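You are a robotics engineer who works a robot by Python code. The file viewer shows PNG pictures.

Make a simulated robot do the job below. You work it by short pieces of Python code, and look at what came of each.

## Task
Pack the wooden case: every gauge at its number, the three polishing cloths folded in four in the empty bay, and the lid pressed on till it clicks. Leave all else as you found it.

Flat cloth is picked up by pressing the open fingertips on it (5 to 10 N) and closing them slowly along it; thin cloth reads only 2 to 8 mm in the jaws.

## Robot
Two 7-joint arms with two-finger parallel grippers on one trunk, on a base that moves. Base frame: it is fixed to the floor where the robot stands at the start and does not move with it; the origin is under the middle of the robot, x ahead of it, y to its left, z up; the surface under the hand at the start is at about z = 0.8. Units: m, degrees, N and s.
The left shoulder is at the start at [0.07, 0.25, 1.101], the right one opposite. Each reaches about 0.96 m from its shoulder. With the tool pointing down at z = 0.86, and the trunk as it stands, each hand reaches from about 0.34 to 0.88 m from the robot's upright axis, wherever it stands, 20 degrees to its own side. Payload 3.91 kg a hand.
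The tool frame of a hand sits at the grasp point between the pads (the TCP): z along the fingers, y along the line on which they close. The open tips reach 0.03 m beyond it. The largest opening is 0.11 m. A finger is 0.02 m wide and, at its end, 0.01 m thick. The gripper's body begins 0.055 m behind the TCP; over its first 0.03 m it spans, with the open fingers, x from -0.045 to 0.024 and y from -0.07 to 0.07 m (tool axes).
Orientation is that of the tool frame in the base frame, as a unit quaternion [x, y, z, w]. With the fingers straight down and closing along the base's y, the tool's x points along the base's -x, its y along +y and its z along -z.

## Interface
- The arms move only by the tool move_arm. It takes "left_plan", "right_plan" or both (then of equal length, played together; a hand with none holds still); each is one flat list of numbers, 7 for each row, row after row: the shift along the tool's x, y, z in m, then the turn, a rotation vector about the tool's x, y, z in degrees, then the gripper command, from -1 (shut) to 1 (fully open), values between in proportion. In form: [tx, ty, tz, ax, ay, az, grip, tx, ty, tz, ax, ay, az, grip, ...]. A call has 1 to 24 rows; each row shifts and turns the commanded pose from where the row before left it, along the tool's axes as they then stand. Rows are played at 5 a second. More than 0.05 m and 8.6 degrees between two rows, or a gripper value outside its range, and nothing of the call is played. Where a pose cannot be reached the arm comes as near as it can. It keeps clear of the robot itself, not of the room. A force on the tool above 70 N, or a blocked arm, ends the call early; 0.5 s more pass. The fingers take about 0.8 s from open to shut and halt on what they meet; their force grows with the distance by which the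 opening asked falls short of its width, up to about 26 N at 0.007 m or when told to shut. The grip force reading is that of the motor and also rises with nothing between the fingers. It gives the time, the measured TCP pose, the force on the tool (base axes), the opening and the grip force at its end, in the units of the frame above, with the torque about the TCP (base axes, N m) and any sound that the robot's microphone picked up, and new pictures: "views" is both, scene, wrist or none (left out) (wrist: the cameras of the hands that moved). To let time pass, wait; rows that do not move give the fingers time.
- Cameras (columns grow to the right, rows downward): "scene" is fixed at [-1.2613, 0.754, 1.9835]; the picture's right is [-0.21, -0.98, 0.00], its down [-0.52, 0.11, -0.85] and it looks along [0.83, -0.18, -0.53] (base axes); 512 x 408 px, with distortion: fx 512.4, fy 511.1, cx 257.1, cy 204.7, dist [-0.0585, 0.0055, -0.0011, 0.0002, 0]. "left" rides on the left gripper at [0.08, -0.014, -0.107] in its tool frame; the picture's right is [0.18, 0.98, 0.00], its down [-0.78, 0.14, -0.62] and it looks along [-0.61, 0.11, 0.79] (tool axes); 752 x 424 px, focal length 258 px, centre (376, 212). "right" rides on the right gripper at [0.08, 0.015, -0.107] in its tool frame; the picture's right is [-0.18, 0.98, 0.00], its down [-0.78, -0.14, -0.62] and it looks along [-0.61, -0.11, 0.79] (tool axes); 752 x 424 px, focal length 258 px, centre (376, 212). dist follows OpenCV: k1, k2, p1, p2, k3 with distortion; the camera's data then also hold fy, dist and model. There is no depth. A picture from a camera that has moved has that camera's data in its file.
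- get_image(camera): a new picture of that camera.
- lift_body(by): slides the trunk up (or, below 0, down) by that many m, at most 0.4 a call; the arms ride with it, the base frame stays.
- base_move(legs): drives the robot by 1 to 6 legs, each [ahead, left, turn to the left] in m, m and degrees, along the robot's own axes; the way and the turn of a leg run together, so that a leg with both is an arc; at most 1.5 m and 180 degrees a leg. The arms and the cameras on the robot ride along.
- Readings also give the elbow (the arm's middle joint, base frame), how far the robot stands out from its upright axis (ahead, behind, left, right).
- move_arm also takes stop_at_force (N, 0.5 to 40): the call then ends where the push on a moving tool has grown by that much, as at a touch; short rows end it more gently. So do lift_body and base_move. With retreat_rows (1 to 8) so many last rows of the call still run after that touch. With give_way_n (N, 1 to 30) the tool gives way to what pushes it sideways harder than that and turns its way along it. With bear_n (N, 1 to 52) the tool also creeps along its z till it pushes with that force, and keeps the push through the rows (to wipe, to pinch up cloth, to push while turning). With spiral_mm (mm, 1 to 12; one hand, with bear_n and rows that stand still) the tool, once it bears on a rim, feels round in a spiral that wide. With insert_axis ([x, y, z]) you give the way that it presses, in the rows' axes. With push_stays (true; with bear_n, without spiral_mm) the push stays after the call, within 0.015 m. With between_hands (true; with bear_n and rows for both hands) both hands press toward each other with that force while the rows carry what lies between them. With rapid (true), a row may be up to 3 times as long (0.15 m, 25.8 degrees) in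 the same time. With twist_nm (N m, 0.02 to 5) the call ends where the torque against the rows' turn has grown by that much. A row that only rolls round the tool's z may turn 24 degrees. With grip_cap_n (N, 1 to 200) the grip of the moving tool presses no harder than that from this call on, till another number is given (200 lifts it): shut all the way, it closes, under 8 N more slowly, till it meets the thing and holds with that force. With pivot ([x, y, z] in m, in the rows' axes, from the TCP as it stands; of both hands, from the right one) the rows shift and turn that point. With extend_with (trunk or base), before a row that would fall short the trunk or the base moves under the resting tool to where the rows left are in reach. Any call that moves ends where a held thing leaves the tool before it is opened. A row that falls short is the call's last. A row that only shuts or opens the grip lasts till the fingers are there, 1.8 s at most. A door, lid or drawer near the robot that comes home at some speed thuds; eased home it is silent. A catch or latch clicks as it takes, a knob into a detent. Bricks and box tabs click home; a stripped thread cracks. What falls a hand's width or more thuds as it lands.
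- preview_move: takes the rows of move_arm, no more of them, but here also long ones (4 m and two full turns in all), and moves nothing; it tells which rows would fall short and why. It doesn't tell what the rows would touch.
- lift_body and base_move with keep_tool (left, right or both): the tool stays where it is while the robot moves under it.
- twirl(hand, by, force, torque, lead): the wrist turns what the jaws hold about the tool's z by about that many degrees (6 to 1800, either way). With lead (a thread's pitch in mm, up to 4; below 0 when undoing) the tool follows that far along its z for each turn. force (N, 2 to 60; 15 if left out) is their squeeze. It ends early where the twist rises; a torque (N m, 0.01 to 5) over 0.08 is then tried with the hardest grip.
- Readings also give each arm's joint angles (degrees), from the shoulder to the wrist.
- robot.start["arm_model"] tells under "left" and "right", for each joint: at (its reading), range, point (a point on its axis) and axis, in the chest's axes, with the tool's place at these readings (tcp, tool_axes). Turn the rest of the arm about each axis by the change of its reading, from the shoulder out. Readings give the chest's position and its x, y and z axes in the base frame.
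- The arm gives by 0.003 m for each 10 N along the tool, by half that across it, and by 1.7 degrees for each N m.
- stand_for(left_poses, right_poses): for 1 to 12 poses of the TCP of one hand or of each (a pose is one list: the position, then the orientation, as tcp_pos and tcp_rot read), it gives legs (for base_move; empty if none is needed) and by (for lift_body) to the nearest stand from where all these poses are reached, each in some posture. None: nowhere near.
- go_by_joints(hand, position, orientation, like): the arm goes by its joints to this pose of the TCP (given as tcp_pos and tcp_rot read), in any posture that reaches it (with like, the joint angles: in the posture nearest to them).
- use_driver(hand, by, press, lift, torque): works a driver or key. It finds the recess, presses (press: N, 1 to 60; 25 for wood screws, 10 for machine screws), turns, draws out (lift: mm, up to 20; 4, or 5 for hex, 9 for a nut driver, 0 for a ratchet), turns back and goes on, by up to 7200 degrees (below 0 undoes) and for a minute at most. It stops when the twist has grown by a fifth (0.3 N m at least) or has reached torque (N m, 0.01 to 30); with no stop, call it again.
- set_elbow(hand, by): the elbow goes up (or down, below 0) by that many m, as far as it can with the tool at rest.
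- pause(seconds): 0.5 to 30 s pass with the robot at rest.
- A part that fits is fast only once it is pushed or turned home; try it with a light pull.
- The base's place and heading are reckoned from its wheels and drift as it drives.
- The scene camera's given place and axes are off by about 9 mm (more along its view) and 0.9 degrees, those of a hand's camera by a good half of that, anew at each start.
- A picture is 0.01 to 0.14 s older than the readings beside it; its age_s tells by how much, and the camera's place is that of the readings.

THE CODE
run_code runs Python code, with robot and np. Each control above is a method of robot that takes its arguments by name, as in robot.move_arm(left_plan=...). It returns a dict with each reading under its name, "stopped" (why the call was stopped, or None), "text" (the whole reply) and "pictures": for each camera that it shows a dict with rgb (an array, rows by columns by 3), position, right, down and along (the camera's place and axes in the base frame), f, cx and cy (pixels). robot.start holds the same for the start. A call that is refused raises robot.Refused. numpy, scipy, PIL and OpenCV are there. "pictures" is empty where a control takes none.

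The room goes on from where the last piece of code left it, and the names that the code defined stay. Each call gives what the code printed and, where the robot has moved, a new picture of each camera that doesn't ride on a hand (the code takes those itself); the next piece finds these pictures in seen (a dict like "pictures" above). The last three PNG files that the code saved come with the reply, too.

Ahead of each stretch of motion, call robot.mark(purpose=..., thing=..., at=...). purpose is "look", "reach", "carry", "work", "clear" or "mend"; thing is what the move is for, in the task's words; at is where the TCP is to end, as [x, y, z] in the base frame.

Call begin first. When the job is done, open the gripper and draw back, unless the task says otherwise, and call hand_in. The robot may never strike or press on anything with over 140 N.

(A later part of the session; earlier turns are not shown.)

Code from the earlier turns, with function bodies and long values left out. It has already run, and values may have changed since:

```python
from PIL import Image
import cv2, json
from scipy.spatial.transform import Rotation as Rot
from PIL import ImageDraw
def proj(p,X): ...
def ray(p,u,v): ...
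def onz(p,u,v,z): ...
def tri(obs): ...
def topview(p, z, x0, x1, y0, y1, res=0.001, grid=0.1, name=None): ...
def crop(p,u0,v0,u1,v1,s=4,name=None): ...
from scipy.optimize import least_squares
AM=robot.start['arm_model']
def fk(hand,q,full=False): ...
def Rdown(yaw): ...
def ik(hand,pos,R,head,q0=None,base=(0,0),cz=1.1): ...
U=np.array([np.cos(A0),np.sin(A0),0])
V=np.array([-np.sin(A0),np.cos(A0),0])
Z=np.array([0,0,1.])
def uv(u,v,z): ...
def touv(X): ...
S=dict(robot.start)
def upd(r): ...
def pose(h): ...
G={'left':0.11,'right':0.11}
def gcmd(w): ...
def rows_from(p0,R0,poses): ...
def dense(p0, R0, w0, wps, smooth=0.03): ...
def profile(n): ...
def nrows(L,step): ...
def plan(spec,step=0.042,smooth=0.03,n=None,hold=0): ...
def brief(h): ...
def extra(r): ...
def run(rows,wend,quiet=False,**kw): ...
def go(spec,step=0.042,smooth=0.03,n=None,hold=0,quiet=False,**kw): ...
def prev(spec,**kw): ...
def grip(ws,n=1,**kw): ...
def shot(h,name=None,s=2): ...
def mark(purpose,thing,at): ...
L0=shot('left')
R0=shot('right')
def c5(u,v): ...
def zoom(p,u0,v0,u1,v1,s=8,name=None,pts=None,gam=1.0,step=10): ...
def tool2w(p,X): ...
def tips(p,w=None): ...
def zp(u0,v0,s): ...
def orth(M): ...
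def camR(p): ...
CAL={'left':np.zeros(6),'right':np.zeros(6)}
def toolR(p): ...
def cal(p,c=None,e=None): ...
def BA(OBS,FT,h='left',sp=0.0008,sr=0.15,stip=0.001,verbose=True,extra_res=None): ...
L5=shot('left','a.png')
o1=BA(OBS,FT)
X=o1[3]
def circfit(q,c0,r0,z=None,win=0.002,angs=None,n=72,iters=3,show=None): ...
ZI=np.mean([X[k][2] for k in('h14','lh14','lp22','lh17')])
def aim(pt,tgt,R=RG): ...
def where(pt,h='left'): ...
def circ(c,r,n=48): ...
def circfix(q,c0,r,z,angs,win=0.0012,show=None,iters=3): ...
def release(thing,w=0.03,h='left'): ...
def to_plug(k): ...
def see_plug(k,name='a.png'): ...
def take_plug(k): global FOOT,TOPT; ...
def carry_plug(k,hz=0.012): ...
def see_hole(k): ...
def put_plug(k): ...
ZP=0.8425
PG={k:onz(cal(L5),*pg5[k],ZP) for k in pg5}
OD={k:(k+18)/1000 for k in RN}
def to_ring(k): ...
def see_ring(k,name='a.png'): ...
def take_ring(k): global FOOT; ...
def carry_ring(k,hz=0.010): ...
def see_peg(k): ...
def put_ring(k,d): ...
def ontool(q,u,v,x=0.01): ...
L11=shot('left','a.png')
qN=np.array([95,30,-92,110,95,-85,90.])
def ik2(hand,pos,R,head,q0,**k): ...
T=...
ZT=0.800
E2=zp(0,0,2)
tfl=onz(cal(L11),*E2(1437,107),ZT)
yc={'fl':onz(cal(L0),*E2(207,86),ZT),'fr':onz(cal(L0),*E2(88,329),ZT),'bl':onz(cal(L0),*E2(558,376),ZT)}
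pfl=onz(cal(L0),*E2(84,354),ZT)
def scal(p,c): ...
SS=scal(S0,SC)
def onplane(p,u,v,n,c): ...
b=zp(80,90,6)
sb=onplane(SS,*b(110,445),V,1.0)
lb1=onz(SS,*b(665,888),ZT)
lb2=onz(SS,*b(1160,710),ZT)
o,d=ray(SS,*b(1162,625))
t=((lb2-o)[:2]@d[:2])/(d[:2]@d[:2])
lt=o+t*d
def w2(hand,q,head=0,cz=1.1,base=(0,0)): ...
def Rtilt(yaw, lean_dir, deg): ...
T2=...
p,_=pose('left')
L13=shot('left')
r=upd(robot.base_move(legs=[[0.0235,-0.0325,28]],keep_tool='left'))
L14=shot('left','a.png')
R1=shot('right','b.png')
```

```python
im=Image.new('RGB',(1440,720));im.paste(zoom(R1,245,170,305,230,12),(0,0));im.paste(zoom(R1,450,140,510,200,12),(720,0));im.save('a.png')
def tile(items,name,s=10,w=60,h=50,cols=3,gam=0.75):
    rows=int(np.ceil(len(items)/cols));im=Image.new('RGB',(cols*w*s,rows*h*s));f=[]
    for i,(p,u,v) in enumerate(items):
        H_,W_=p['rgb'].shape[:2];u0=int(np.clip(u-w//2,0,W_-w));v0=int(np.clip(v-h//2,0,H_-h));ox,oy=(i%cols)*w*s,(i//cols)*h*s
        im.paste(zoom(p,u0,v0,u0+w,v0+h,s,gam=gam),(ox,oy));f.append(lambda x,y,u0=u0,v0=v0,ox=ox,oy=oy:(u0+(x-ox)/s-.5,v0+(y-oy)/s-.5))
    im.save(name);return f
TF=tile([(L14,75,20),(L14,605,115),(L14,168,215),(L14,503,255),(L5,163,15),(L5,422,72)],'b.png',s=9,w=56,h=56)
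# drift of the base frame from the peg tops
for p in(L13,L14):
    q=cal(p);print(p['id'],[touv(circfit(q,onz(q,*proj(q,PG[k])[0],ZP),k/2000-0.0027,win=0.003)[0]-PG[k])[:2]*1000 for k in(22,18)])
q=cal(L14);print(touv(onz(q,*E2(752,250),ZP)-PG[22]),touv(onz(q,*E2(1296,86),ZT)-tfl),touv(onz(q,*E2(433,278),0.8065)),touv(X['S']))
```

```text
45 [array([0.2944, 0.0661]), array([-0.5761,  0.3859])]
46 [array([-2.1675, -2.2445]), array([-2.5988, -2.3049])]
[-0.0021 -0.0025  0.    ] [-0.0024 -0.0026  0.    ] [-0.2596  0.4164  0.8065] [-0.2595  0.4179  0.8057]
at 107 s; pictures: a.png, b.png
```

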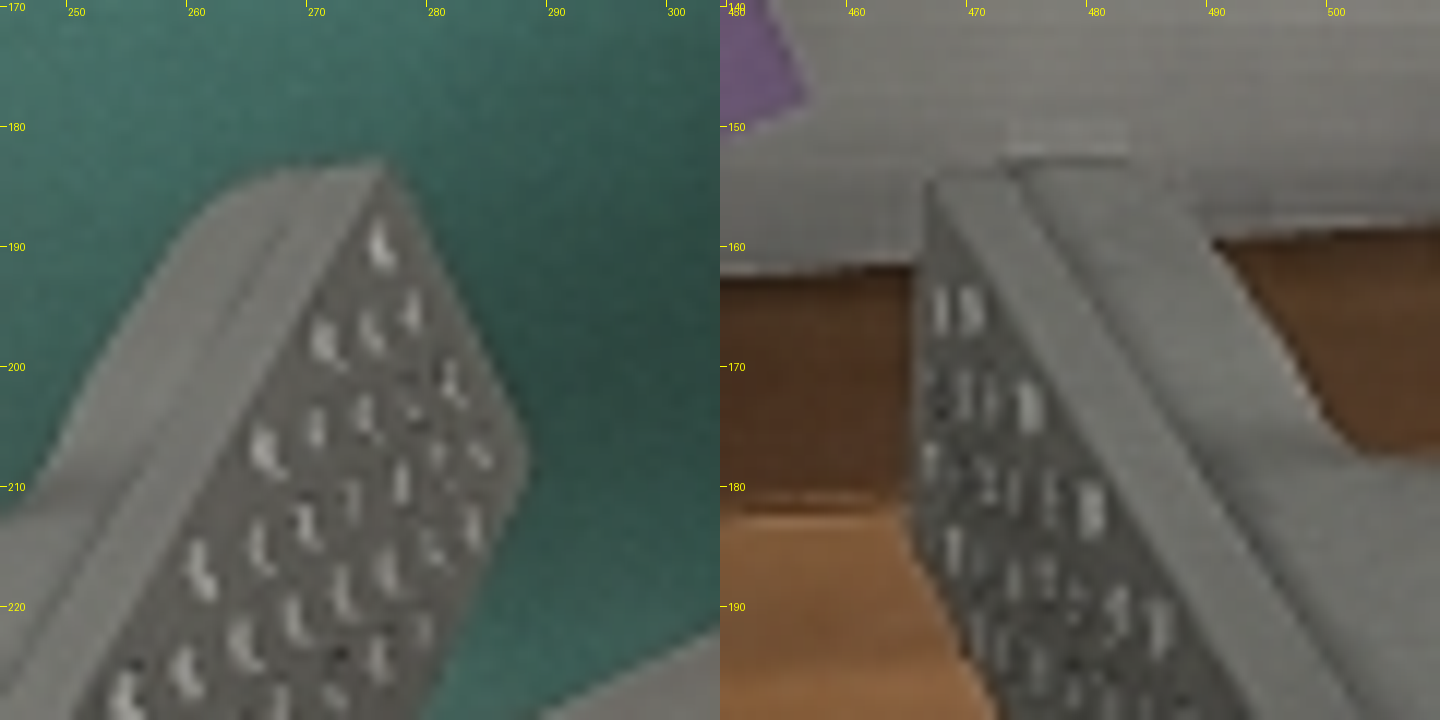

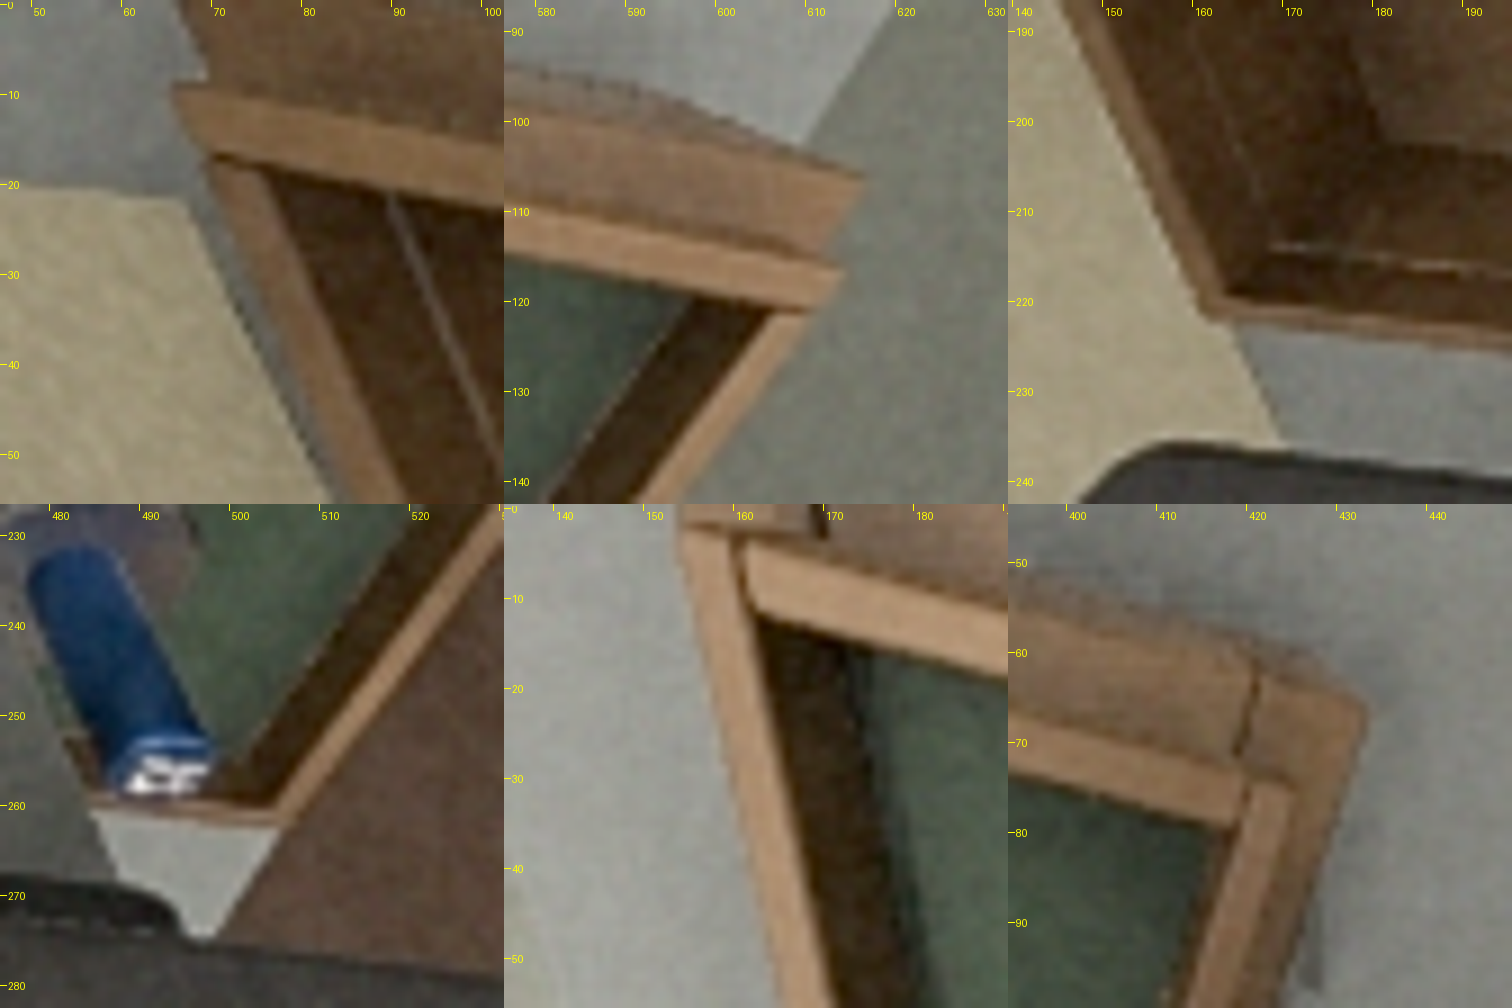

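```python
DR=-0.0021*U-0.0023*V
gf=o1[1]
FTR=[(-1,1,276.5,183.0),(-1,-1,288.5,208.3),(1,1,466.7,154.3),(1,-1,465.3,184.0)]
pr={'pFR':((777,260),(536,192)),'pBL':((1297,148),(914,296)),'yBR':((1350,97),(946,275)),'gFL':((759,297),(514,216)),'gFR':((634,485),(340,343))}
def fr(c):
    r=[];q1=cal(R1,c);q0=cal(R0,c)
    for sy,sx,u,v in FTR: r+=list((proj(q1,tool2w(q1,[sx*(0.01+gf[0]),sy*(0.055+gf[1]),0.03+gf[2]]))[0]-[u,v])/0.4)
    for k,(a0,a1) in pr.items(): r+=list((onz(q0,*E2(*a0),ZT)+DR-onz(q1,*E2(*a1),ZT))[:2]/0.003)
    r+=list((onz(q1,*E2(1260,124),ZT)-yc['bl']-DR)[:2]/0.003)+list((onz(q1,*E2(799,2),ZT)-pfl-DR)[:2]/0.003)
    return np.r_[r,c[:3]/[0.003,0.003,0.007],c[3:]/np.radians(0.5)]
s=least_squares(fr,np.zeros(6),x_scale=0.001);CAL['right']=s.x;print(s.x[:3]*1000,np.degrees(s.x[3:]),s.fun.round(1))
q1=cal(R1)
for k,xy in {'yBL':(1260,124),'yBR':(946,275),'pFL':(799,2),'pFR':(536,192),'pBL':(914,296),'pBR':(699,401),'gFL':(514,216),'gFR':(340,343),'gBL':(678,416)}.items(): print(k,touv(onz(q1,*E2(*xy),ZT)))
q=cal(L14);q5=cal(L5)
for z in(0.838,0.840,0.842):
    print(z,[touv(onz(q,*TF[i](*xy),z))[:2] for i,xy in[(0,(265,170)),(1,(772,310)),(2,(1225,294)),(3,(272,805))]],[touv(onz(q5,*TF[i](*xy),z)+DR)[:2] for i,xy in[(4,(756,612)),(5,(1238,826))]])
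print('bay',touv(onz(q,*E2(688,143),ZI)),touv(onz(q,*E2(662,466),ZI)))
def topuv(q,z,u0,u1,v0,v1,res=0.0005,name=None,grid=0.05,gam=0.8):
    us=np.arange(u0,u1,res);vs=np.arange(v1,v0,-res);A,B=np.meshgrid(us,vs)
    Xw=A.reshape(-1,1)*U+B.reshape(-1,1)*V+z*Z
    px=proj(q,Xw).astype(np.float32)
    img=cv2.remap(q['rgb'],px[:,0].reshape(A.shape),px[:,1].reshape(A.shape),cv2.INTER_CUBIC)
    im=Image.fromarray((255*(img/255.)**gam).astype(np.uint8));d=ImageDraw.Draw(im)
    for gu in np.arange(np.ceil(u0/grid)*grid,u1,grid):
        d.text(((gu-u0)/res+2,2),'%.2f'%gu,fill=(255,255,0))
        for gv in np.arange(np.ceil(v0/grid)*grid,v1,grid):
            x=(gu-u0)/res;y=(v1-gv)/res;d.line([x-3,y,x+3,y],fill=(255,0,0));d.line([x,y-3,x,y+3],fill=(255,0,0))
    for gv in np.arange(np.ceil(v0/grid)*grid,v1,grid): d.text((2,(v1-gv)/res-10),'%.2f'%gv,fill=(255,255,0))
    if name: im.save(name)
    return im
topuv(q1,ZT,-0.25,0.7,0.25,0.7,0.0007,'a.png');topuv(q,ZT,-0.3,0.15,0.25,0.7,0.0007,'b.png')
```

```text
[ 3.0667 -4.0166  3.5666] [-0.3093  0.0015 -0.3707] [-0.   1.1 -0.  -0.1  0.   0.3  0.  -1.6 -1.2 -0.3 -0.6 -0.3  0.1  0.1 -1.  -0.8 -2.1 -0.2 -1.4  0.2 -1.1  0.5  1.  -1.3  0.5 -0.6  0.  -0.7]
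yBL [-0.1648  0.584   0.8   ]
yBR [0.0822 0.5769 0.8   ]
pFL [0.1064 0.3342 0.8   ]
pFR [0.3542 0.3288 0.8   ]
pBL [0.1147 0.5814 0.8   ]
pBR [0.36   0.5769 0.8   ]
gFL [0.385 0.333 0.8  ]
gFR [0.6327 0.3294 0.8   ]
gBL [0.3922 0.5818 0.8   ]
0.838 [array([-0.2112,  0.3291]), array([-0.5897,  0.3513]), array([-0.2012,  0.4973]), array([-0.5789,  0.5185])] [array([-0.5894,  0.3522]), array([-0.5797,  0.5211])]
0.84 [array([-0.2131,  0.3288]), array([-0.5878,  0.3509]), array([-0.2032,  0.4954]), array([-0.5772,  0.5164])] [array([-0.5897,  0.3535]), array([-0.58  ,  0.5207])]
0.842 [array([-0.2149,  0.3286]), array([-0.586 ,  0.3504]), array([-0.2051,  0.4935]), array([-0.5754,  0.5143])] [array([-0.5899,  0.3547]), array([-0.5803,  0.5203])]
bay [-0.3802  0.3413  0.8289] [-0.3715  0.5056  0.8289]
at 107 s; pictures: a.png, b.png
```

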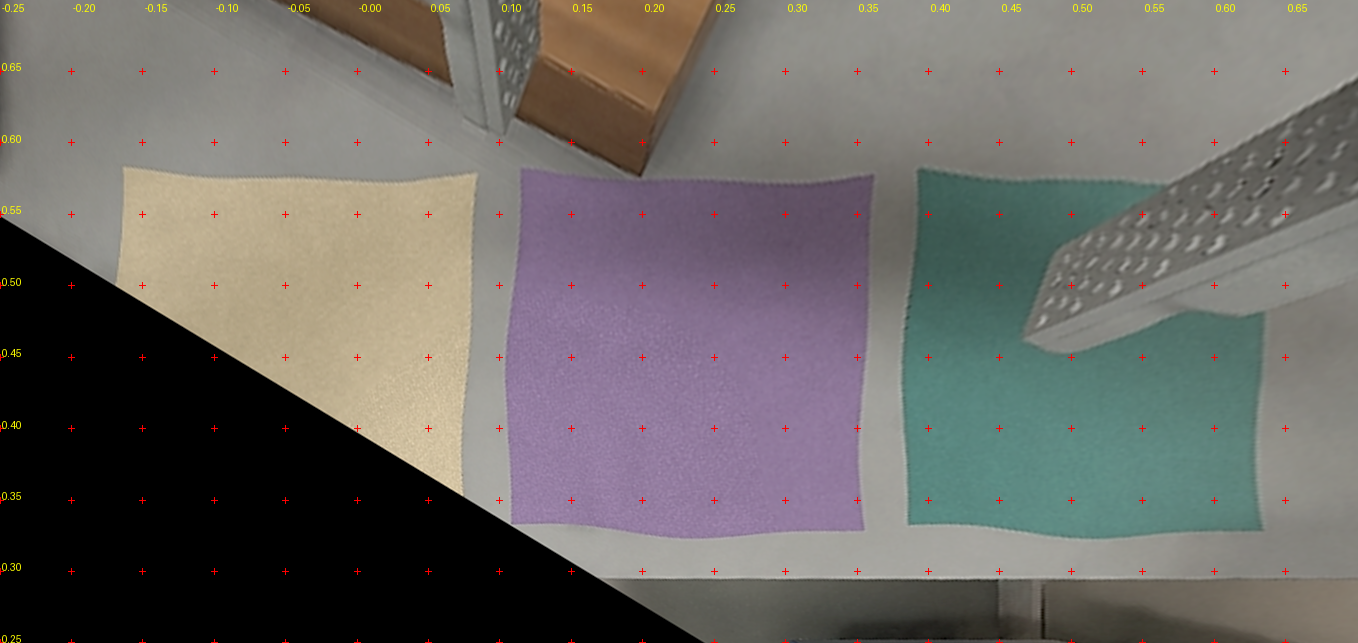

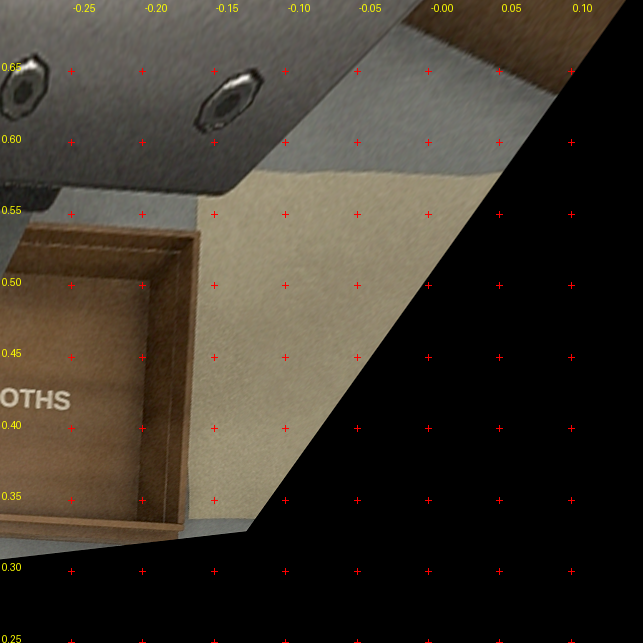

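```python
HEAD=28.2;BASE=(0.0335,-0.0216);CZ=1.179
def IK(h,p,R,q0): return ik(h,p,R,HEAD,np.array(q0,float),BASE,CZ)
def W(h,q): return w2(h,q,HEAD,CZ,BASE)
print(W('left',S['left_joint angles'])[0],pose('left')[0])
for A,B in [((-0.69,0.67,1.0),(-0.67,0.69,1.0)),((-0.70,0.68,1.0),(-0.68,0.70,1.0)),((-0.705,0.685,1.0),(-0.685,0.705,1.0))]:
    qa,ea=IK('left',uv(*A),Rdown(-35),[100,30,95,30,85,80,20])
    qb,eb=IK('left',uv(*B),Rdown(-65),[90,60,-85,30,-90,85,20])
    dev=[W('left',qa+(qb-qa)*t)[0] for t in np.linspace(0,1,21)]
    print(qa.round(0),round(ea,1),qb.round(0),round(eb,1),max(np.linalg.norm(d-uv(*A)) for d in dev),min(d[2] for d in dev),max(touv(d)[1] for d in dev))
prev({'left':[(uv(-0.43,0.41,0.985),Rdown(38)),(uv(-0.70,0.68,1.0),Rdown(-35))]})
```

```text
[-0.0722  0.5471  0.9471] [-0.0709  0.5491  0.944 ]
[96. 47. 95. 43. 81. 87. 27.] 0.0 [ 89.  86. -87.  43. -92.  92.  44.] 0.0 0.613852664242139 0.9999999461183218 0.7963038843204282
[95. 51. 95. 35. 81. 88. 31.] 0.0 [ 89.  82. -87.  35. -92.  92.  40.] 0.0 0.5819342180565573 0.9999999318660644 0.8105423684208038
[95. 53. 95. 31. 81. 88. 33.] 0.0 [ 90.  80. -87.  31. -92.  92.  37.] 0.0 0.5605270079505036 0.9999999221340019 0.8178424233127669
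every row is in reach
at 107 s; pictures: scene
```

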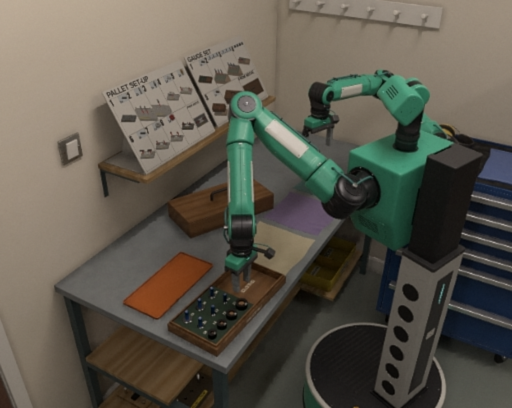

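```python
from scipy.optimize import minimize
q0=np.array(S['left_joint angles'])
TL=uv(-0.138,0.455,0.94)
qT,er=IK('left',TL,Rdown(-40),[92,75,-95,135,85,-85,-5]);print(qT.round(1),er,touv(W('left',qT)[2][3]))
corn=np.array([[sx,sy,sz] for sx,sy,sz in[(0.01,0.04,0.03),(0.01,-0.04,0.03),(-0.01,0.04,0.03),(-0.01,-0.04,0.03),(-0.045,0.07,-0.055),(-0.045,-0.07,-0.055),(0.03,0.07,-0.055),(0.03,-0.07,-0.055),(0.1,-0.014,-0.107)]])
headp=np.array([BASE[0]+0.04,BASE[1]+0.02,1.5])
def seg(qa,qb,n=13):
    out=[W('left',qa+(qb-qa)*t) for t in np.linspace(0,1,n)]
    P_=np.array([o[0] for o in out]);a,b=P_[0],P_[-1];d=(b-a)/np.linalg.norm(b-a)
    t=np.clip((P_-a)@d,0,np.linalg.norm(b-a));dev=np.linalg.norm(P_-a-t[:,None]*d,axis=1).max()
    C=np.concatenate([o[0]+corn@o[1].T for o in out]);El=np.array([o[2][3] for o in out]);Wr=np.array([o[2][5] for o in out])
    return dict(dev=dev,L=np.linalg.norm(np.diff(P_,axis=0),axis=1).sum(),zmin=C[:,2].min(),vmax=max((C@V).max(),(Wr@V).max()+0.06,(El@V).max()+0.07),ez=El[:,2].min(),head=min(np.linalg.norm(C-headp,axis=1).min(),np.linalg.norm(Wr-headp,axis=1).min()-0.06),umax=(C@U).max(),P=P_)
def cost(m):
    c=0
    for s in(seg(q0,m),seg(m,qT)):
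        c+=s['L']+50*max(0,s['dev']-0.15)+50*max(0,0.905-s['zmin'])+50*max(0,s['vmax']-0.70)+50*max(0,1.02-s['ez'])+50*max(0,0.3-s['head'])+50*max(0,s['umax']-0.0)
    c+=0.002*(np.abs(m-q0)+np.abs(qT-m)).sum()+0.05*max(0,20-abs(m[5]))
    return c
best=None
for m0 in([75,45,0,85,60,-25,20],[75,45,20,85,85,25,20],[80,60,-20,90,40,-40,20],[70,50,10,80,10,-30,20]):
    s=minimize(cost,m0,method='Powell',options={'maxfev':900,'xtol':0.5,'ftol':1e-3});print(s.x.round(0),s.fun)
    if best is None or s.fun<best.fun: best=s
qM=best.x
for s in(seg(q0,qM),seg(qM,qT)): print({k:round(float(v),3) for k,v in s.items() if k!='P'});print(np.array([touv(x) for x in s['P'][::2]]).round(2))
```

```text
[ 88.1  80.7 -98.7 140.1  81.8 -83.5  -8.3] 0.00029971913286953167 [-0.4985  0.3826  1.175 ]
[ 122.  104.    3.  152.  241. -141.   -8.] 4.8473429889224615
[ 20.  90.  23. 133.  46.  20. -72.] 20.794857650782294
[ 124.  106.   -9.  168.  248. -126.   -7.] 5.147154713666013
[ 160.   32.  112.   43.  138. -187.   -4.] 13.110927388636389
{'dev': 0.172, 'L': 1.082, 'zmin': 0.917, 'vmax': 0.577, 'ez': 1.145, 'head': 0.32, 'umax': -0.157}
[[-0.41  0.37  0.95]
 [-0.55  0.17  1.02]
 [-0.46 -0.04  1.15]
 [-0.27 -0.05  1.22]
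 [-0.2   0.05  1.18]
 [-0.28  0.08  1.14]
 [-0.37  0.05  1.17]]
{'dev': 0.15, 'L': 0.63, 'zmin': 0.91, 'vmax': 0.525, 'ez': 1.145, 'head': 0.306, 'umax': -0.091}
[[-0.37  0.05  1.17]
 [-0.32  0.1   1.21]
 [-0.26  0.17  1.22]
 [-0.21  0.26  1.2 ]
 [-0.16  0.35  1.14]
 [-0.14  0.42  1.05]
 [-0.14  0.46  0.94]]
at 107 s; pictures: none, as the robot has not moved
```

```python
from scipy.optimize import differential_evolution
import time
def fkv(hand,Q):
    m=AM[hand];N=len(Q);R=np.tile(np.eye(3),(N,1,1));t=np.zeros((N,3));pts=[]
    for i in range(7):
        a=np.array(m['axis'][i]);a/=np.linalg.norm(a);p=np.array(m['point'][i])
        pts.append(R@p+t);th=np.radians(Q[:,i]-m['at'][i])
        K=np.array([[0,-a[2],a[1]],[a[2],0,-a[0]],[-a[1],a[0],0]])
        Ri=np.eye(3)+np.sin(th)[:,None,None]*K+(1-np.cos(th))[:,None,None]*(K@K)
        t=np.einsum('nij,nj->ni',R,p-Ri@p)+t;R=R@Ri
    Rc=Rot.from_euler('z',HEAD,degrees=True).as_matrix();o=np.array([*BASE,CZ])
    return (R@np.array(m['tcp'])+t)@Rc.T+o,Rc@R@np.array(m['tool_axes']).T,[x@Rc.T+o for x in pts]
BASE=tuple(np.array([0.0335,-0.0216])-0.07*V[:2])
qT,er=IK('left',TL,Rdown(-40),[92,75,-95,135,85,-85,-5]);print(qT.round(1),er)
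Rc=Rot.from_euler('z',HEAD,degrees=True).as_matrix()
def bodyd(Pw):
    b=(Pw-np.array([*BASE,CZ]))@Rc
    def box(lo,hi): return np.linalg.norm(np.maximum(np.maximum(np.array(lo)-b,b-np.array(hi)),0),axis=-1)
    return np.minimum(np.minimum(box([-0.25,-0.18,-0.4],[0.15,0.18,0.15]),box([-0.1,-0.12,0.1],[0.22,0.12,0.5])),box([-0.01,0.17,-0.08],[0.15,0.33,0.08]))
def seg(qa,qb,n=15):
    P_,R_,pts=fkv('left',qa+(qb-qa)*np.linspace(0,1,n)[:,None])
    a,b=P_[0],P_[-1];d=(b-a)/np.linalg.norm(b-a)
    t=np.clip((P_-a)@d,0,np.linalg.norm(b-a));dev=np.linalg.norm(P_-a-t[:,None]*d,axis=1).max()
    C=(P_[:,None]+np.einsum('nij,kj->nki',R_,corn)).reshape(-1,3);El=pts[3];Wr=pts[5]
    return dict(dev=dev,L=np.linalg.norm(np.diff(P_,axis=0),axis=1).sum(),zmin=min(C[:,2].min(),Wr[:,2].min()-0.06),vmax=max((C@V).max(),(Wr@V).max()+0.06,(El@V).max()+0.07),ez=El[:,2].min(),body=min(bodyd(C).min(),bodyd(Wr).min()-0.06),umax=max((C@U).max(),(Wr@U).max()+0.06),P=P_)
def cost(m):
    c=0
    for s in(seg(q0,m),seg(m,qT)):
        c+=s['L']+50*max(0,s['dev']-0.165)+50*max(0,0.90-s['zmin'])+50*max(0,s['vmax']-0.70)+50*max(0,0.99-s['ez'])+50*max(0,0.05-s['body'])+50*max(0,s['umax']-0.0)
    return c+0.002*(np.abs(m-q0)+np.abs(qT-m)).sum()+0.05*max(0,15-abs(m[5]))
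rg=np.array(AM['left']['range'])+[8,-8]
t0=time.time()
for seed in(0,1):
    s=differential_evolution(cost,rg,maxiter=90,popsize=10,seed=seed,polish=False,tol=1e-4);qM=s.x;print(qM.round(0),s.fun,time.time()-t0)
    for g in(seg(q0,qM),seg(qM,qT)): print({k:round(float(v),3) for k,v in g.items() if k!='P'});print(np.array([touv(x) for x in g['P'][::2]]).round(2).T)
```

```text
[ 88.8  77.2 -97.9 128.7  84.3 -83.2 -16.4] 0.0004300130314159136
[ -57.   99.   70.   11.   25. -106.   55.] 8.792774741250739 3.9201529026031494
{'dev': 0.179, 'L': 1.226, 'zmin': 0.901, 'vmax': 0.592, 'ez': 1.013, 'body': 0.162, 'umax': -0.334}
[[-0.41 -0.63 -0.81 -0.89 -0.9  -0.9  -0.9  -0.86]
 [ 0.3   0.21  0.19  0.31  0.48  0.55  0.48  0.38]
 [ 0.95  0.97  1.13  1.28  1.29  1.18  1.11  1.15]]
{'dev': 0.233, 'L': 0.962, 'zmin': 0.904, 'vmax': 0.7, 'ez': 1.149, 'body': 0.208, 'umax': -0.078}
[[-0.86 -0.85 -0.81 -0.71 -0.56 -0.39 -0.23 -0.14]
 [ 0.38  0.45  0.52  0.59  0.64  0.64  0.57  0.45]
 [ 1.15  1.15  1.11  1.05  0.99  0.95  0.94  0.94]]
[ -57.   99.   70.   10.   29. -107.   53.] 8.759694699559581 7.81585693359375
{'dev': 0.185, 'L': 1.234, 'zmin': 0.901, 'vmax': 0.598, 'ez': 1.014, 'body': 0.162, 'umax': -0.334}
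[[-0.41 -0.63 -0.81 -0.89 -0.9  -0.9  -0.89 -0.85]
 [ 0.3   0.21  0.2   0.31  0.48  0.55  0.49  0.39]
 [ 0.95  0.98  1.13  1.28  1.29  1.19  1.1   1.14]]
{'dev': 0.227, 'L': 0.948, 'zmin': 0.904, 'vmax': 0.699, 'ez': 1.149, 'body': 0.208, 'umax': -0.078}
[[-0.85 -0.85 -0.8  -0.7  -0.56 -0.39 -0.24 -0.14]
 [ 0.39  0.45  0.52  0.59  0.64  0.63  0.57  0.45]
 [ 1.14  1.14  1.11  1.05  0.99  0.95  0.94  0.94]]
at 107 s; pictures: none, as the robot has not moved
```

```python
def pen(s): return s['L']+50*max(0,s['dev']-0.16)+50*max(0,0.90-s['zmin'])+50*max(0,s['vmax']-0.70)+50*max(0,1.0-s['ez'])+50*max(0,0.06-s['body'])+50*max(0,s['umax']-0.0)
def cost2(x):
    a,b=x[:7],x[7:]
    return pen(seg(q0,a))+pen(seg(a,b))+pen(seg(b,qT))+0.003*(np.abs(a-q0)+np.abs(b-a)+np.abs(qT-b)).sum()+0.05*max(0,15-abs(a[5]))+0.05*max(0,15-abs(b[5]))
g=seg(q0,qT);print({k:round(float(v),3) for k,v in g.items() if k!='P'});print(np.array([touv(x) for x in g['P'][::2]]).round(2).T)
rng=np.random.default_rng(0);res=[]
for seed in range(3):
    x0=np.r_[q0+(qT-q0)/3,q0+(qT-q0)*2/3]
    B2=np.r_[rg,rg];init=np.clip(x0+rng.normal(0,25,(70,14)),B2[:,0],B2[:,1])
    s=differential_evolution(cost2,B2,maxiter=130,init=init,seed=seed,polish=False,tol=1e-4,mutation=(0.4,0.9),recombination=0.9);res.append(s)
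    a_,b_=s.x[:7],s.x[7:];print(a_.round(0),b_.round(0),s.fun)
    for g in(seg(q0,a_),seg(a_,b_),seg(b_,qT)): print({k:round(float(v),3) for k,v in g.items() if k!='P'},touv(g['P'][7]).round(2),touv(g['P'][-1]).round(2))
```

```text
{'dev': 0.754, 'L': 2.161, 'zmin': 0.91, 'vmax': 0.553, 'ez': 1.176, 'body': 0.024, 'umax': 0.099}
[[-0.41 -0.57 -0.55 -0.35 -0.1   0.05  0.03 -0.14]
 [ 0.3   0.12 -0.04 -0.05  0.12  0.35  0.49  0.45]
 [ 0.95  1.09  1.34  1.56  1.63  1.48  1.2   0.94]]
[ 89.  16.  99. 136.  86. -75.  51.] [ 89.  77.   7. 136.  86. -83.  19.] 3.3076571866856552
{'dev': 0.16, 'L': 0.538, 'zmin': 0.912, 'vmax': 0.559, 'ez': 1.17, 'body': 0.162, 'umax': -0.334} [-0.57  0.17  1.1 ] [-0.51  0.25  1.31]
{'dev': 0.16, 'L': 0.541, 'zmin': 1.073, 'vmax': 0.559, 'ez': 1.17, 'body': 0.147, 'umax': -0.145} [-0.35  0.15  1.52] [-0.2   0.3   1.52]
{'dev': 0.144, 'L': 0.688, 'zmin': 0.91, 'vmax': 0.554, 'ez': 1.176, 'body': 0.152, 'umax': -0.046} [-0.09  0.49  1.27] [-0.14  0.45  0.94]
[ 89.  16. 100. 136.  86. -76.  43.] [ 89.  77.  12. 136.  86. -83.  -1.] 3.3125510831429965
{'dev': 0.16, 'L': 0.535, 'zmin': 0.912, 'vmax': 0.559, 'ez': 1.171, 'body': 0.162, 'umax': -0.334} [-0.57  0.17  1.09] [-0.51  0.25  1.3 ]
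{'dev': 0.146, 'L': 0.515, 'zmin': 1.069, 'vmax': 0.559, 'ez': 1.171, 'body': 0.144, 'umax': -0.164} [-0.37  0.15  1.52] [-0.21  0.27  1.53]
{'dev': 0.158, 'L': 0.722, 'zmin': 0.91, 'vmax': 0.555, 'ez': 1.176, 'body': 0.153, 'umax': -0.053} [-0.09  0.48  1.29] [-0.14  0.45  0.94]
[ 89.  16. 100. 136.  86. -76.  37.] [ 89.  76.   7. 136.  86. -83. -15.] 3.307631281111699
{'dev': 0.16, 'L': 0.536, 'zmin': 0.912, 'vmax': 0.559, 'ez': 1.171, 'body': 0.162, 'umax': -0.334} [-0.57  0.17  1.09] [-0.51  0.25  1.31]
{'dev': 0.16, 'L': 0.544, 'zmin': 1.07, 'vmax': 0.559, 'ez': 1.171, 'body': 0.147, 'umax': -0.145} [-0.35  0.15  1.52] [-0.19  0.3   1.51]
{'dev': 0.144, 'L': 0.686, 'zmin': 0.91, 'vmax': 0.554, 'ez': 1.176, 'body': 0.152, 'umax': -0.055} [-0.08  0.49  1.27] [-0.14  0.45  0.94]
at 107 s; pictures: none, as the robot has not moved
```

```python
mark('reach','yellow polishing cloth',uv(-0.138,0.455,0.83))
r=upd(robot.base_move(legs=[[-0.065,-0.026,0]]));extra(r);print(S['robot x, y, heading'],S['chest position'],S['stopped'])
HEAD=S['robot x, y, heading'][2];BASE=tuple(S['chest position'][:2]);CZ=S['chest position'][2]
q0=np.array(S['left_joint angles'])
M1=np.array([89,16,99,136,86,-75,35.]);M2=np.array([89,77,8,136,86,-83,10.])
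qT,er=IK('left',TL,Rdown(-40),[92,75,-95,135,85,-85,-5])
for a_,b_ in((q0,M1),(M1,M2),(M2,qT)): print({k:round(float(v),3) for k,v in seg(a_,b_).items() if k!='P'})
def byj(h,q,p=None,R=None):
    if p is None: p,R,_=W(h,q)
    r=upd(robot.go_by_joints(hand=h,position=[float(x) for x in p],orientation=[float(x) for x in Rot.from_matrix(orth(R)).as_quat()],like=[float(x) for x in q]));extra(r);brief(h)
    return np.abs(np.array(S[h+'_joint angles'])-q).max()
if not S['stopped']:
    d=byj('left',M1);print(d)
    if d<25 and not S['stopped']:
        d=byj('left',M2);print(d)
        if d<25 and not S['stopped']:
            print(byj('left',qT,TL,Rdown(-40)))
            L15=shot('left','a.png')
```

```text
[-0.0155, -0.0761, 28.3] [-0.0096, -0.0748, 1.1789] None
{'dev': 0.16, 'L': 0.538, 'zmin': 0.913, 'vmax': 0.56, 'ez': 1.171, 'body': 0.162, 'umax': -0.334}
{'dev': 0.157, 'L': 0.535, 'zmin': 1.074, 'vmax': 0.56, 'ez': 1.171, 'body': 0.146, 'umax': -0.147}
{'dev': 0.147, 'L': 0.694, 'zmin': 0.91, 'vmax': 0.554, 'ez': 1.176, 'body': 0.151, 'umax': -0.049}
left t=113.5 xyz [-0.2309  0.5182  1.3089] uv [-0.51    0.2485  1.3089] yaw -32.7 zax [-0.348  0.177  0.921] open 0.0462 gf 0.0 F [0.4, 0.3, 0.0] T [0.07, -0.02, 0.04] q [124.4, 22.9, 103.9, 136.4, 74.0, -110.4, 29.2] stopped: None
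35.400000000000006
at 114 s; pictures: scene
```

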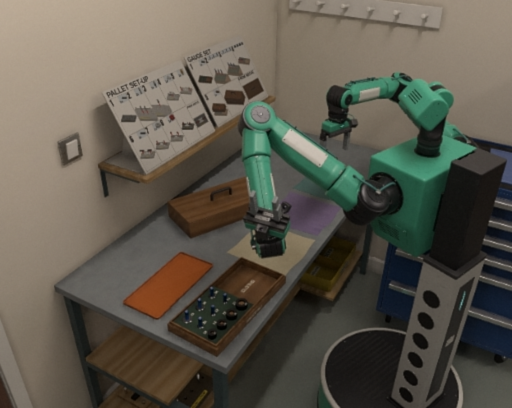

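```python
q1_=np.array(S['left_joint angles'])
g=seg(q1_,M2);print({k:round(float(v),3) for k,v in g.items() if k!='P'})
# the family of postures that reach the second middle pose
p2,R2,_=W('left',M2)
for j3 in(-40,-20,0,20,40):
    qq=M2.copy();qq[2]=j3
    def f(x):
        q=np.r_[x[:2],j3,x[2:]];p,R,_=W('left',q);return np.r_[(p-p2)*1000,Rot.from_matrix(R@R2.T).as_rotvec()*300]
    x=least_squares(f,np.r_[M2[:2],M2[3:]]).x;q=np.r_[x[:2],j3,x[2:]]
    print(q.round(0),[{k:round(float(v),2) for k,v in s_.items() if k!='P'} for s_ in(seg(q1_,q),seg(q,qT))])
```

```text
{'dev': 0.193, 'L': 0.597, 'zmin': 1.077, 'vmax': 0.513, 'ez': 1.199, 'body': 0.133, 'umax': -0.147}
[130.  92. -40. 136.  91. -68.  10.] [{'dev': 0.29, 'L': 0.78, 'zmin': 1.08, 'vmax': 0.5, 'ez': 1.19, 'body': 0.13, 'umax': -0.15}, {'dev': 0.14, 'L': 0.68, 'zmin': 0.91, 'vmax': 0.56, 'ez': 1.18, 'body': 0.15, 'umax': -0.07}]
[109.  93. -20. 136.  91. -66.  10.] [{'dev': 0.26, 'L': 0.73, 'zmin': 1.08, 'vmax': 0.5, 'ez': 1.19, 'body': 0.13, 'umax': -0.15}, {'dev': 0.14, 'L': 0.68, 'zmin': 0.91, 'vmax': 0.56, 'ez': 1.18, 'body': 0.15, 'umax': -0.07}]
[ 90.  90.   0. 136.  90. -70.  11.] [{'dev': 0.23, 'L': 0.67, 'zmin': 1.08, 'vmax': 0.51, 'ez': 1.2, 'body': 0.13, 'umax': -0.14}, {'dev': 0.14, 'L': 0.69, 'zmin': 0.91, 'vmax': 0.56, 'ez': 1.18, 'body': 0.15, 'umax': -0.06}]
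[ 72.  87.  20. 136.  89. -72.  10.] [{'dev': 0.2, 'L': 0.61, 'zmin': 1.08, 'vmax': 0.52, 'ez': 1.18, 'body': 0.13, 'umax': -0.15}, {'dev': 0.14, 'L': 0.69, 'zmin': 0.91, 'vmax': 0.56, 'ez': 1.18, 'body': 0.15, 'umax': -0.06}]
[ 51.  88.  40. 136.  90. -70.  10.] [{'dev': 0.18, 'L': 0.59, 'zmin': 1.08, 'vmax': 0.53, 'ez': 1.15, 'body': 0.13, 'umax': -0.15}, {'dev': 0.14, 'L': 0.69, 'zmin': 0.91, 'vmax': 0.56, 'ez': 1.17, 'body': 0.15, 'umax': -0.06}]
at 114 s; pictures: none, as the robot has not moved
```

```python
def c3(m): return pen(seg(q1_,m))+pen(seg(m,qT))+0.003*(np.abs(m-q1_)+np.abs(qT-m)).sum()+0.02*max(0,m[1]-68)
init=np.clip(M2+rng.normal(0,15,(50,7)),rg[:,0],rg[:,1])
M2=differential_evolution(c3,rg,maxiter=80,init=init,seed=0,polish=False,tol=1e-4).x;print(M2.round(0))
gs=[seg(q1_,M2),seg(M2,qT)]
for g in gs: print({k:round(float(v),3) for k,v in g.items() if k!='P'})
if max(g['dev'] for g in gs)<0.19:
    byj('left',M2)
    g=seg(np.array(S['left_joint angles']),qT);print({k:round(float(v),3) for k,v in g.items() if k!='P'})
    if not S['stopped'] and g['dev']<0.195 and g['vmax']<0.7 and g['umax']<0.03:
        byj('left',qT,TL,Rdown(-40));L15=shot('left','a.png')
```

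```text
[  89.   68.   15.  136.   84. -107.  -15.]
{'dev': 0.155, 'L': 0.496, 'zmin': 1.077, 'vmax': 0.516, 'ez': 1.197, 'body': 0.137, 'umax': -0.19}
{'dev': 0.146, 'L': 0.663, 'zmin': 0.91, 'vmax': 0.55, 'ez': 1.176, 'body': 0.155, 'umax': -0.057}
Traceback (most recent call last):
  File "code57", line 8, in <module>
    byj('left',M2)
    ~~~^^^^^^^^^^^
  File "code55", line 11, in byj
    r=upd(robot.go_by_joints(hand=h,position=[float(x) for x in p],orientation=[float(x) for x in Rot.from_matrix(orth(R)).as_quat()],like=[float(x) for x in q]));extra(r);brief(h)
          ~~~~~~~~~~~~~~~~~~^^^^^^^^^^^^^^^^^^^^^^^^^^^^^^^^^^^^^^^^^^^^^^^^^^^^^^^^^^^^^^^^^^^^^^^^^^^^^^^^^^^^^^^^^^^^^^^^^^^^^^^^^^^^^^^^^^^^^^^^^^^^^^^^^^^^^
Refused: it found no way there; nothing moved
at 114 s; pictures: scene
```

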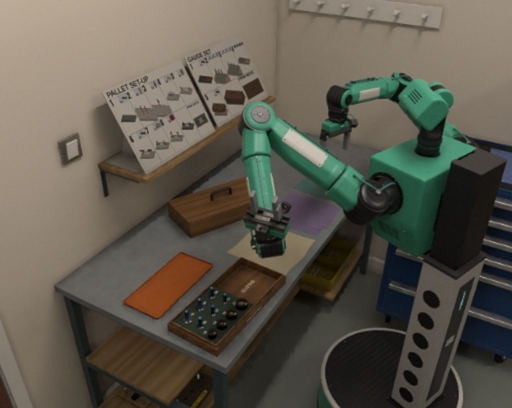

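```python
rg2=rg.copy();rg2[3]=[60,128];rg2[5]=[-92,-30];rg2[1]=[0,70]
init=np.clip(M2+rng.normal(0,15,(50,7)),rg2[:,0],rg2[:,1])
M2=differential_evolution(c3,rg2,maxiter=80,init=init,seed=0,polish=False,tol=1e-4).x;print(M2.round(0))
gs=[seg(q1_,M2),seg(M2,qT)]
for g in gs: print({k:round(float(v),3) for k,v in g.items() if k!='P'},touv(g['P'][-1]))
try:
    if max(g['dev'] for g in gs)<0.19:
        byj('left',M2)
        g=seg(np.array(S['left_joint angles']),qT);print({k:round(float(v),3) for k,v in g.items() if k!='P'})
        if not S['stopped'] and g['dev']<0.195 and g['vmax']<0.7 and g['umax']<0.03:
            byj('left',qT,TL,Rdown(-40));L15=shot('left','a.png')
except robot.Refused as ex: print('refused',ex)
```

```text
[ 84.  61.  16. 128.  84. -92.   4.]
{'dev': 0.16, 'L': 0.543, 'zmin': 1.077, 'vmax': 0.522, 'ez': 1.181, 'body': 0.172, 'umax': -0.16} [-0.2108  0.3422  1.5288]
{'dev': 0.16, 'L': 0.711, 'zmin': 0.91, 'vmax': 0.563, 'ez': 1.176, 'body': 0.176, 'umax': -0.026} [-0.138  0.455  0.94 ]
refused it found no way there; nothing moved
at 114 s; pictures: scene
```

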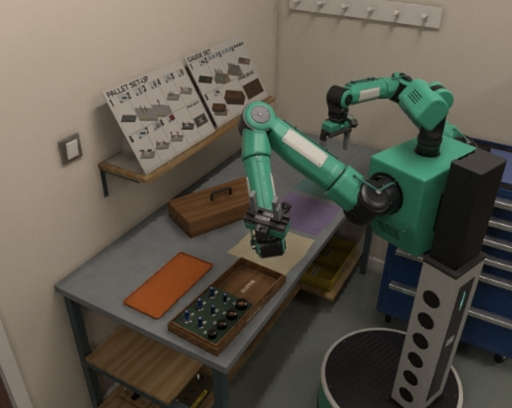

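```python
def jpath(qs,n):
    qs=np.array(qs);Ls=np.r_[0,np.cumsum(np.linalg.norm(np.diff(qs,axis=0),axis=1))]
    t=np.linspace(0,Ls[-1],n+1)[1:];Q=np.array([np.interp(t,Ls,qs[:,k]) for k in range(7)]).T
    P_,R_,_=fkv('left',Q);return [(p,orth(R),G['left']) for p,R in zip(P_,R_)],Q
for nm,qs in(('toM2',[q1_,M2]),('all',[q1_,M2,qT]),('direct',[q1_,qT])):
    ps,Q=jpath(qs,24);rows=rows_from(*pose('left'),ps)
    r=robot.preview_move(left_plan=[float(x) for x in rows.ravel()]);print(nm,list(r.keys()),r['text'],np.linalg.norm(rows[:,:3],axis=1).sum(),np.linalg.norm(rows[:,3:6],axis=1).sum())
g=seg(q1_,qT);print({k:round(float(v),3) for k,v in g.items() if k!='P'})
```

```text
toM2 ['stopped', 'text', 'every row is in reach', 'pictures'] every row is in reach 0.548478221527393 123.78238789466234
all ['stopped', 'text', 'every row is in reach', 'pictures'] every row is in reach 1.2585667605127737 228.5583336492175
direct ['stopped', 'text', 'every row is in reach', 'pictures'] every row is in reach 1.3542457179137604 231.87151854463397
{'dev': 0.444, 'L': 1.346, 'zmin': 0.91, 'vmax': 0.555, 'ez': 1.176, 'body': 0.097, 'umax': 0.006}
at 114 s; pictures: scene
```

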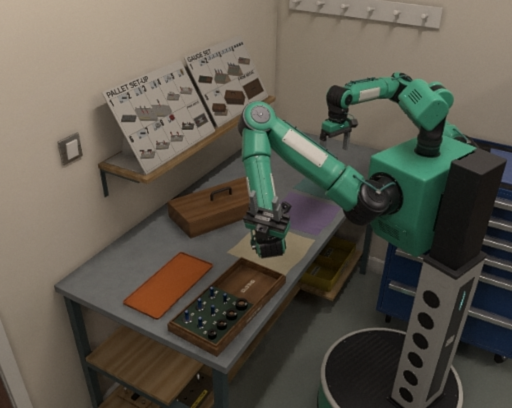

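```python
def jrows(qs,n,w=None):
    qs=np.array(qs);ps,Q=jpath(qs,200);p0,R0_=pose('left')
    L=[0];pp,RRp=p0,R0_
    for p,R,_ in ps:
        L.append(L[-1]+max(np.linalg.norm(p-pp),np.linalg.norm(Rot.from_matrix(RRp.T@R).as_rotvec())*0.05/np.radians(8.6)));pp,RRp=p,R
    L=np.array(L[1:]);n=nrows(L[-1],0.045);fr=profile(n)[0]
    sel=[ps[min(np.searchsorted(L,f*L[-1]-1e-9),199)] for f in fr]
    if w is not None: sel=[(p,R,G['left']+(w-G['left'])*f) for (p,R,_),f in zip(sel,fr)]
    return rows_from(p0,R0_,sel),sel
rows,sel=jrows([q1_,M2,qT],0,0.06);print(len(rows),np.linalg.norm(rows[:,:3],axis=1).max(),np.linalg.norm(rows[:,3:6],axis=1).max())
q=q1_.copy()
for p,R,_ in sel:
    q,er=IK('left',p,R,q)
    print(q.round(0),touv(W('left',q)[2][3]).round(2),round(er,1))
k=len(rows)//2
run({'left':rows[:k]},{'left':sel[k-1][2]});print(touv(S['left_elbow']))
```

```text
34 0.04984068232906018 8.698383481837503
[ 124.   24.  102.  136.   74. -110.   29.] [-0.22  0.43  1.38] 0.0
[ 123.   26.   98.  136.   74. -111.   27.] [-0.23  0.43  1.37] 0.0
[ 122.   28.   93.  135.   74. -111.   25.] [-0.25  0.44  1.37] 0.0
[ 122.   30.   87.  135.   74. -111.   23.] [-0.26  0.44  1.36] 0.0
[ 121.   32.   81.  134.   74. -111.   22.] [-0.27  0.44  1.35] 0.0
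[ 120.   33.   76.  134.   74. -112.   20.] [-0.28  0.44  1.35] 0.0
[ 119.   34.   70.  133.   74. -112.   18.] [-0.29  0.44  1.34] 0.0
[ 118.   35.   64.  133.   74. -112.   16.] [-0.29  0.44  1.34] 0.0
[ 117.   36.   58.  132.   74. -113.   14.] [-0.3   0.44  1.33] 0.0
[ 115.   37.   53.  132.   74. -113.   12.] [-0.3   0.44  1.33] 0.0
[ 114.   37.   47.  131.   74. -114.   10.] [-0.3   0.44  1.32] 0.0
[ 112.   37.   42.  131.   73. -115.    8.] [-0.29  0.45  1.31] 0.0
[ 109.   37.   37.  130.   73. -115.    7.] [-0.29  0.45  1.3 ] 0.0
[ 106.   38.   33.  130.   74. -115.    5.] [-0.29  0.45  1.28] 0.0
[ 103.   39.   28.  129.   74. -115.    3.] [-0.3   0.46  1.27] 0.0
[  99.   39.   24.  129.   74. -115.    2.] [-0.3   0.46  1.25] 0.0
[  95.   40.   20.  128.   74. -115.   -0.] [-0.3   0.46  1.22] 0.0
[  92.   40.   16.  128.   73. -115.   -2.] [-0.3   0.47  1.21] 0.0
[  89.   40.   11.  128.   73. -115.   -3.] [-0.3   0.47  1.19] 0.0
[  85.   41.    7.  128.   73. -115.   -5.] [-0.3   0.47  1.18] 0.0
[  81.   41.    3.  128.   73. -115.   -6.] [-0.3   0.47  1.16] 0.0
[  77.   42.   -1.  128.   72. -115.   -8.] [-0.31  0.46  1.14] 0.0
[  74.   43.   -4.  128.   72. -115.   -9.] [-0.31  0.46  1.12] 0.0
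[  69.   44.   -7.  128.   72. -115.  -11.] [-0.32  0.45  1.1 ] 0.0
[  65.   46.   -9.  128.   72. -115.  -12.] [-0.33  0.44  1.08] 0.0
[  60.   47.  -11.  129.   72. -115.  -14.] [-0.34  0.43  1.06] 0.0
[  56.   48.  -13.  129.   71. -115.  -15.] [-0.35  0.42  1.05] 0.0
[  50.   50.  -15.  129.   71. -115.  -17.] [-0.37  0.4   1.03] 0.0
[  45.   52.  -16.  129.   71. -115.  -18.] [-0.38  0.38  1.02] 0.0
[  39.   54.  -17.  129.   71. -114.  -19.] [-0.4   0.37  1.01] 0.0
[  34.   56.  -17.  129.   71. -114.  -20.] [-0.42  0.35  1.  ] 0.0
[  28.   58.  -18.  129.   71. -113.  -21.] [-0.43  0.33  1.  ] 0.0
[  24.   60.  -18.  129.   72. -112.  -22.] [-0.44  0.31  1.  ] 0.0
[  22.   60.  -18.  129.   72. -112.  -22.] [-0.45  0.31  1.  ] 0.0
Traceback (most recent call last):
  File "code60", line 17, in <module>
    run({'left':rows[:k]},{'left':sel[k-1][2]});print(touv(S['left_elbow']))
    ~~~^^^^^^^^^^^^^^^^^^^^^^^^^^^^^^^^^^^^^^^^
  File "code5", line 64, in run
    r=upd(robot.move_arm(**a,**kw));LOG.append(r['text'])
          ~~~~~~~~~~~~~~^^^^^^^^^^
Refused: row 17 steps farther than a row can; nothing moved
at 114 s; pictures: scene
```

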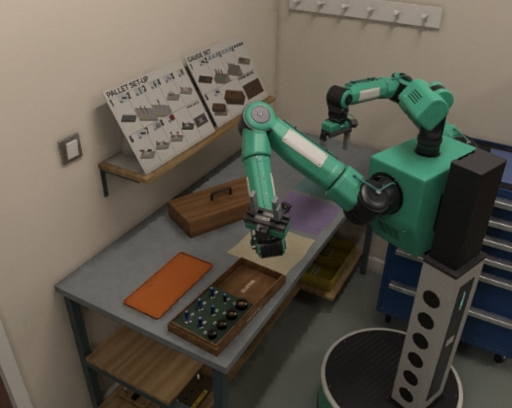

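```python
def jrows(qs,w=None):
    qs=np.array(qs);N=1000;ps,Q=jpath(qs,N);p0,R0_=pose('left')
    L=[0];pp,RRp=p0,R0_
    for p,R,_ in ps:
        L.append(L[-1]+max(np.linalg.norm(p-pp),np.linalg.norm(Rot.from_matrix(RRp.T@R).as_rotvec())*0.05/np.radians(8.6)));pp,RRp=p,R
    L=np.array(L[1:]);n=nrows(L[-1],0.045);fr=profile(n)[0]
    sel=[ps[min(np.searchsorted(L,f*L[-1]-1e-9),N-1)] for f in fr]
    if w is not None: sel=[(p,R,G['left']+(w-G['left'])*f) for (p,R,_),f in zip(sel,fr)]
    return rows_from(p0,R0_,sel),sel
rows,sel=jrows([q1_,M2,qT],0.06);print(len(rows),np.linalg.norm(rows[:,:3],axis=1).max(),np.linalg.norm(rows[:,3:6],axis=1).max())
k=23
run({'left':rows[:k]},{'left':sel[k-1][2]});print(touv(S['left_elbow']),S['chest position'],touv(sel[k-1][0]))
```

```text
34 0.04589802320494111 7.833262428543516
   > left joints allow a turn about the tool's z of: [160.0, -180.0]
left t=118.6 xyz [0.2489 0.41   1.3601] uv [-0.0729  0.4741  1.3601] yaw -14.1 zax [ 0.877  0.136 -0.461] open 0.0552 gf 0.1 F [0.6, 0.3, 0.1] T [-0.02, 0.05, -0.04] q [80.1, 59.7, -17.9, 128.7, 81.1, -97.5, -4.4] stopped: None
[-0.408   0.4081  1.162 ] [-0.0098, -0.0746, 1.1787] [-0.0734  0.4751  1.3599]
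at 119 s; pictures: scene
```

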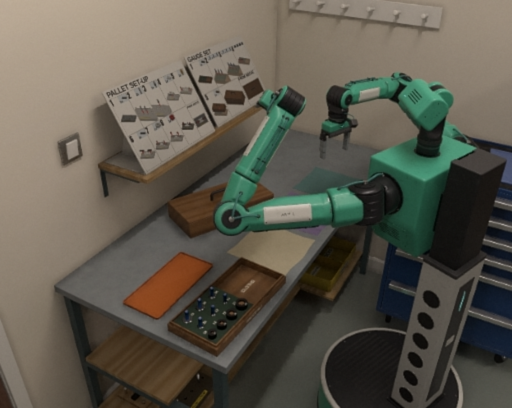

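```python
RL=Rdown(-40);RRt=Rdown(140)
wl=[(p,R,0.06) for p,R,_ in sel[k+2:-2:3]]+[(TL,RL,0.06)]
TR=uv(0.048,0.455,0.94)
spec={'left':wl,'right':[(uv(0.10,0.43,1.02),Rdown(125),0.07),(TR,RRt,0.06)]}
prev(spec)
go(spec,hold=1);print(touv(S['left_elbow']),touv(S['right_elbow']))
L15=shot('left','a.png');R2=shot('right','b.png')
```

```text
every row is in reach
   > left joints allow a turn about the tool's z of: [150.0, -190.0]
   > right joints allow a turn about the tool's z of: [190.0, -150.0]
left t=123.8 xyz [0.1867 0.437  0.9408] uv [-0.1379  0.4548  0.9408] yaw -40.0 zax [ 0.003  0.003 -1.   ] open 0.0582 gf 0.1 F [0.0, 0.3, 0.3] T [-0.05, 0.01, 0.0] q [40.9, 72.6, -43.0, 129.8, 79.0, -97.7, -17.7] stopped: None
right t=123.8 xyz [0.3294 0.3168 0.9416] uv [0.0487 0.4544 0.9416] yaw 140.0 zax [ 0.002 -0.001 -1.   ] open 0.059 gf 0.0 F [0.0, 0.1, -0.1] T [-0.01, -0.01, 0.01] q [86.7, -6.3, -93.0, 83.6, 86.8, -87.1, -21.6] stopped: None
[-0.4809  0.3195  1.0869] [0.385  0.2957 1.154 ]
at 124 s; pictures: scene, a.png, b.png
```

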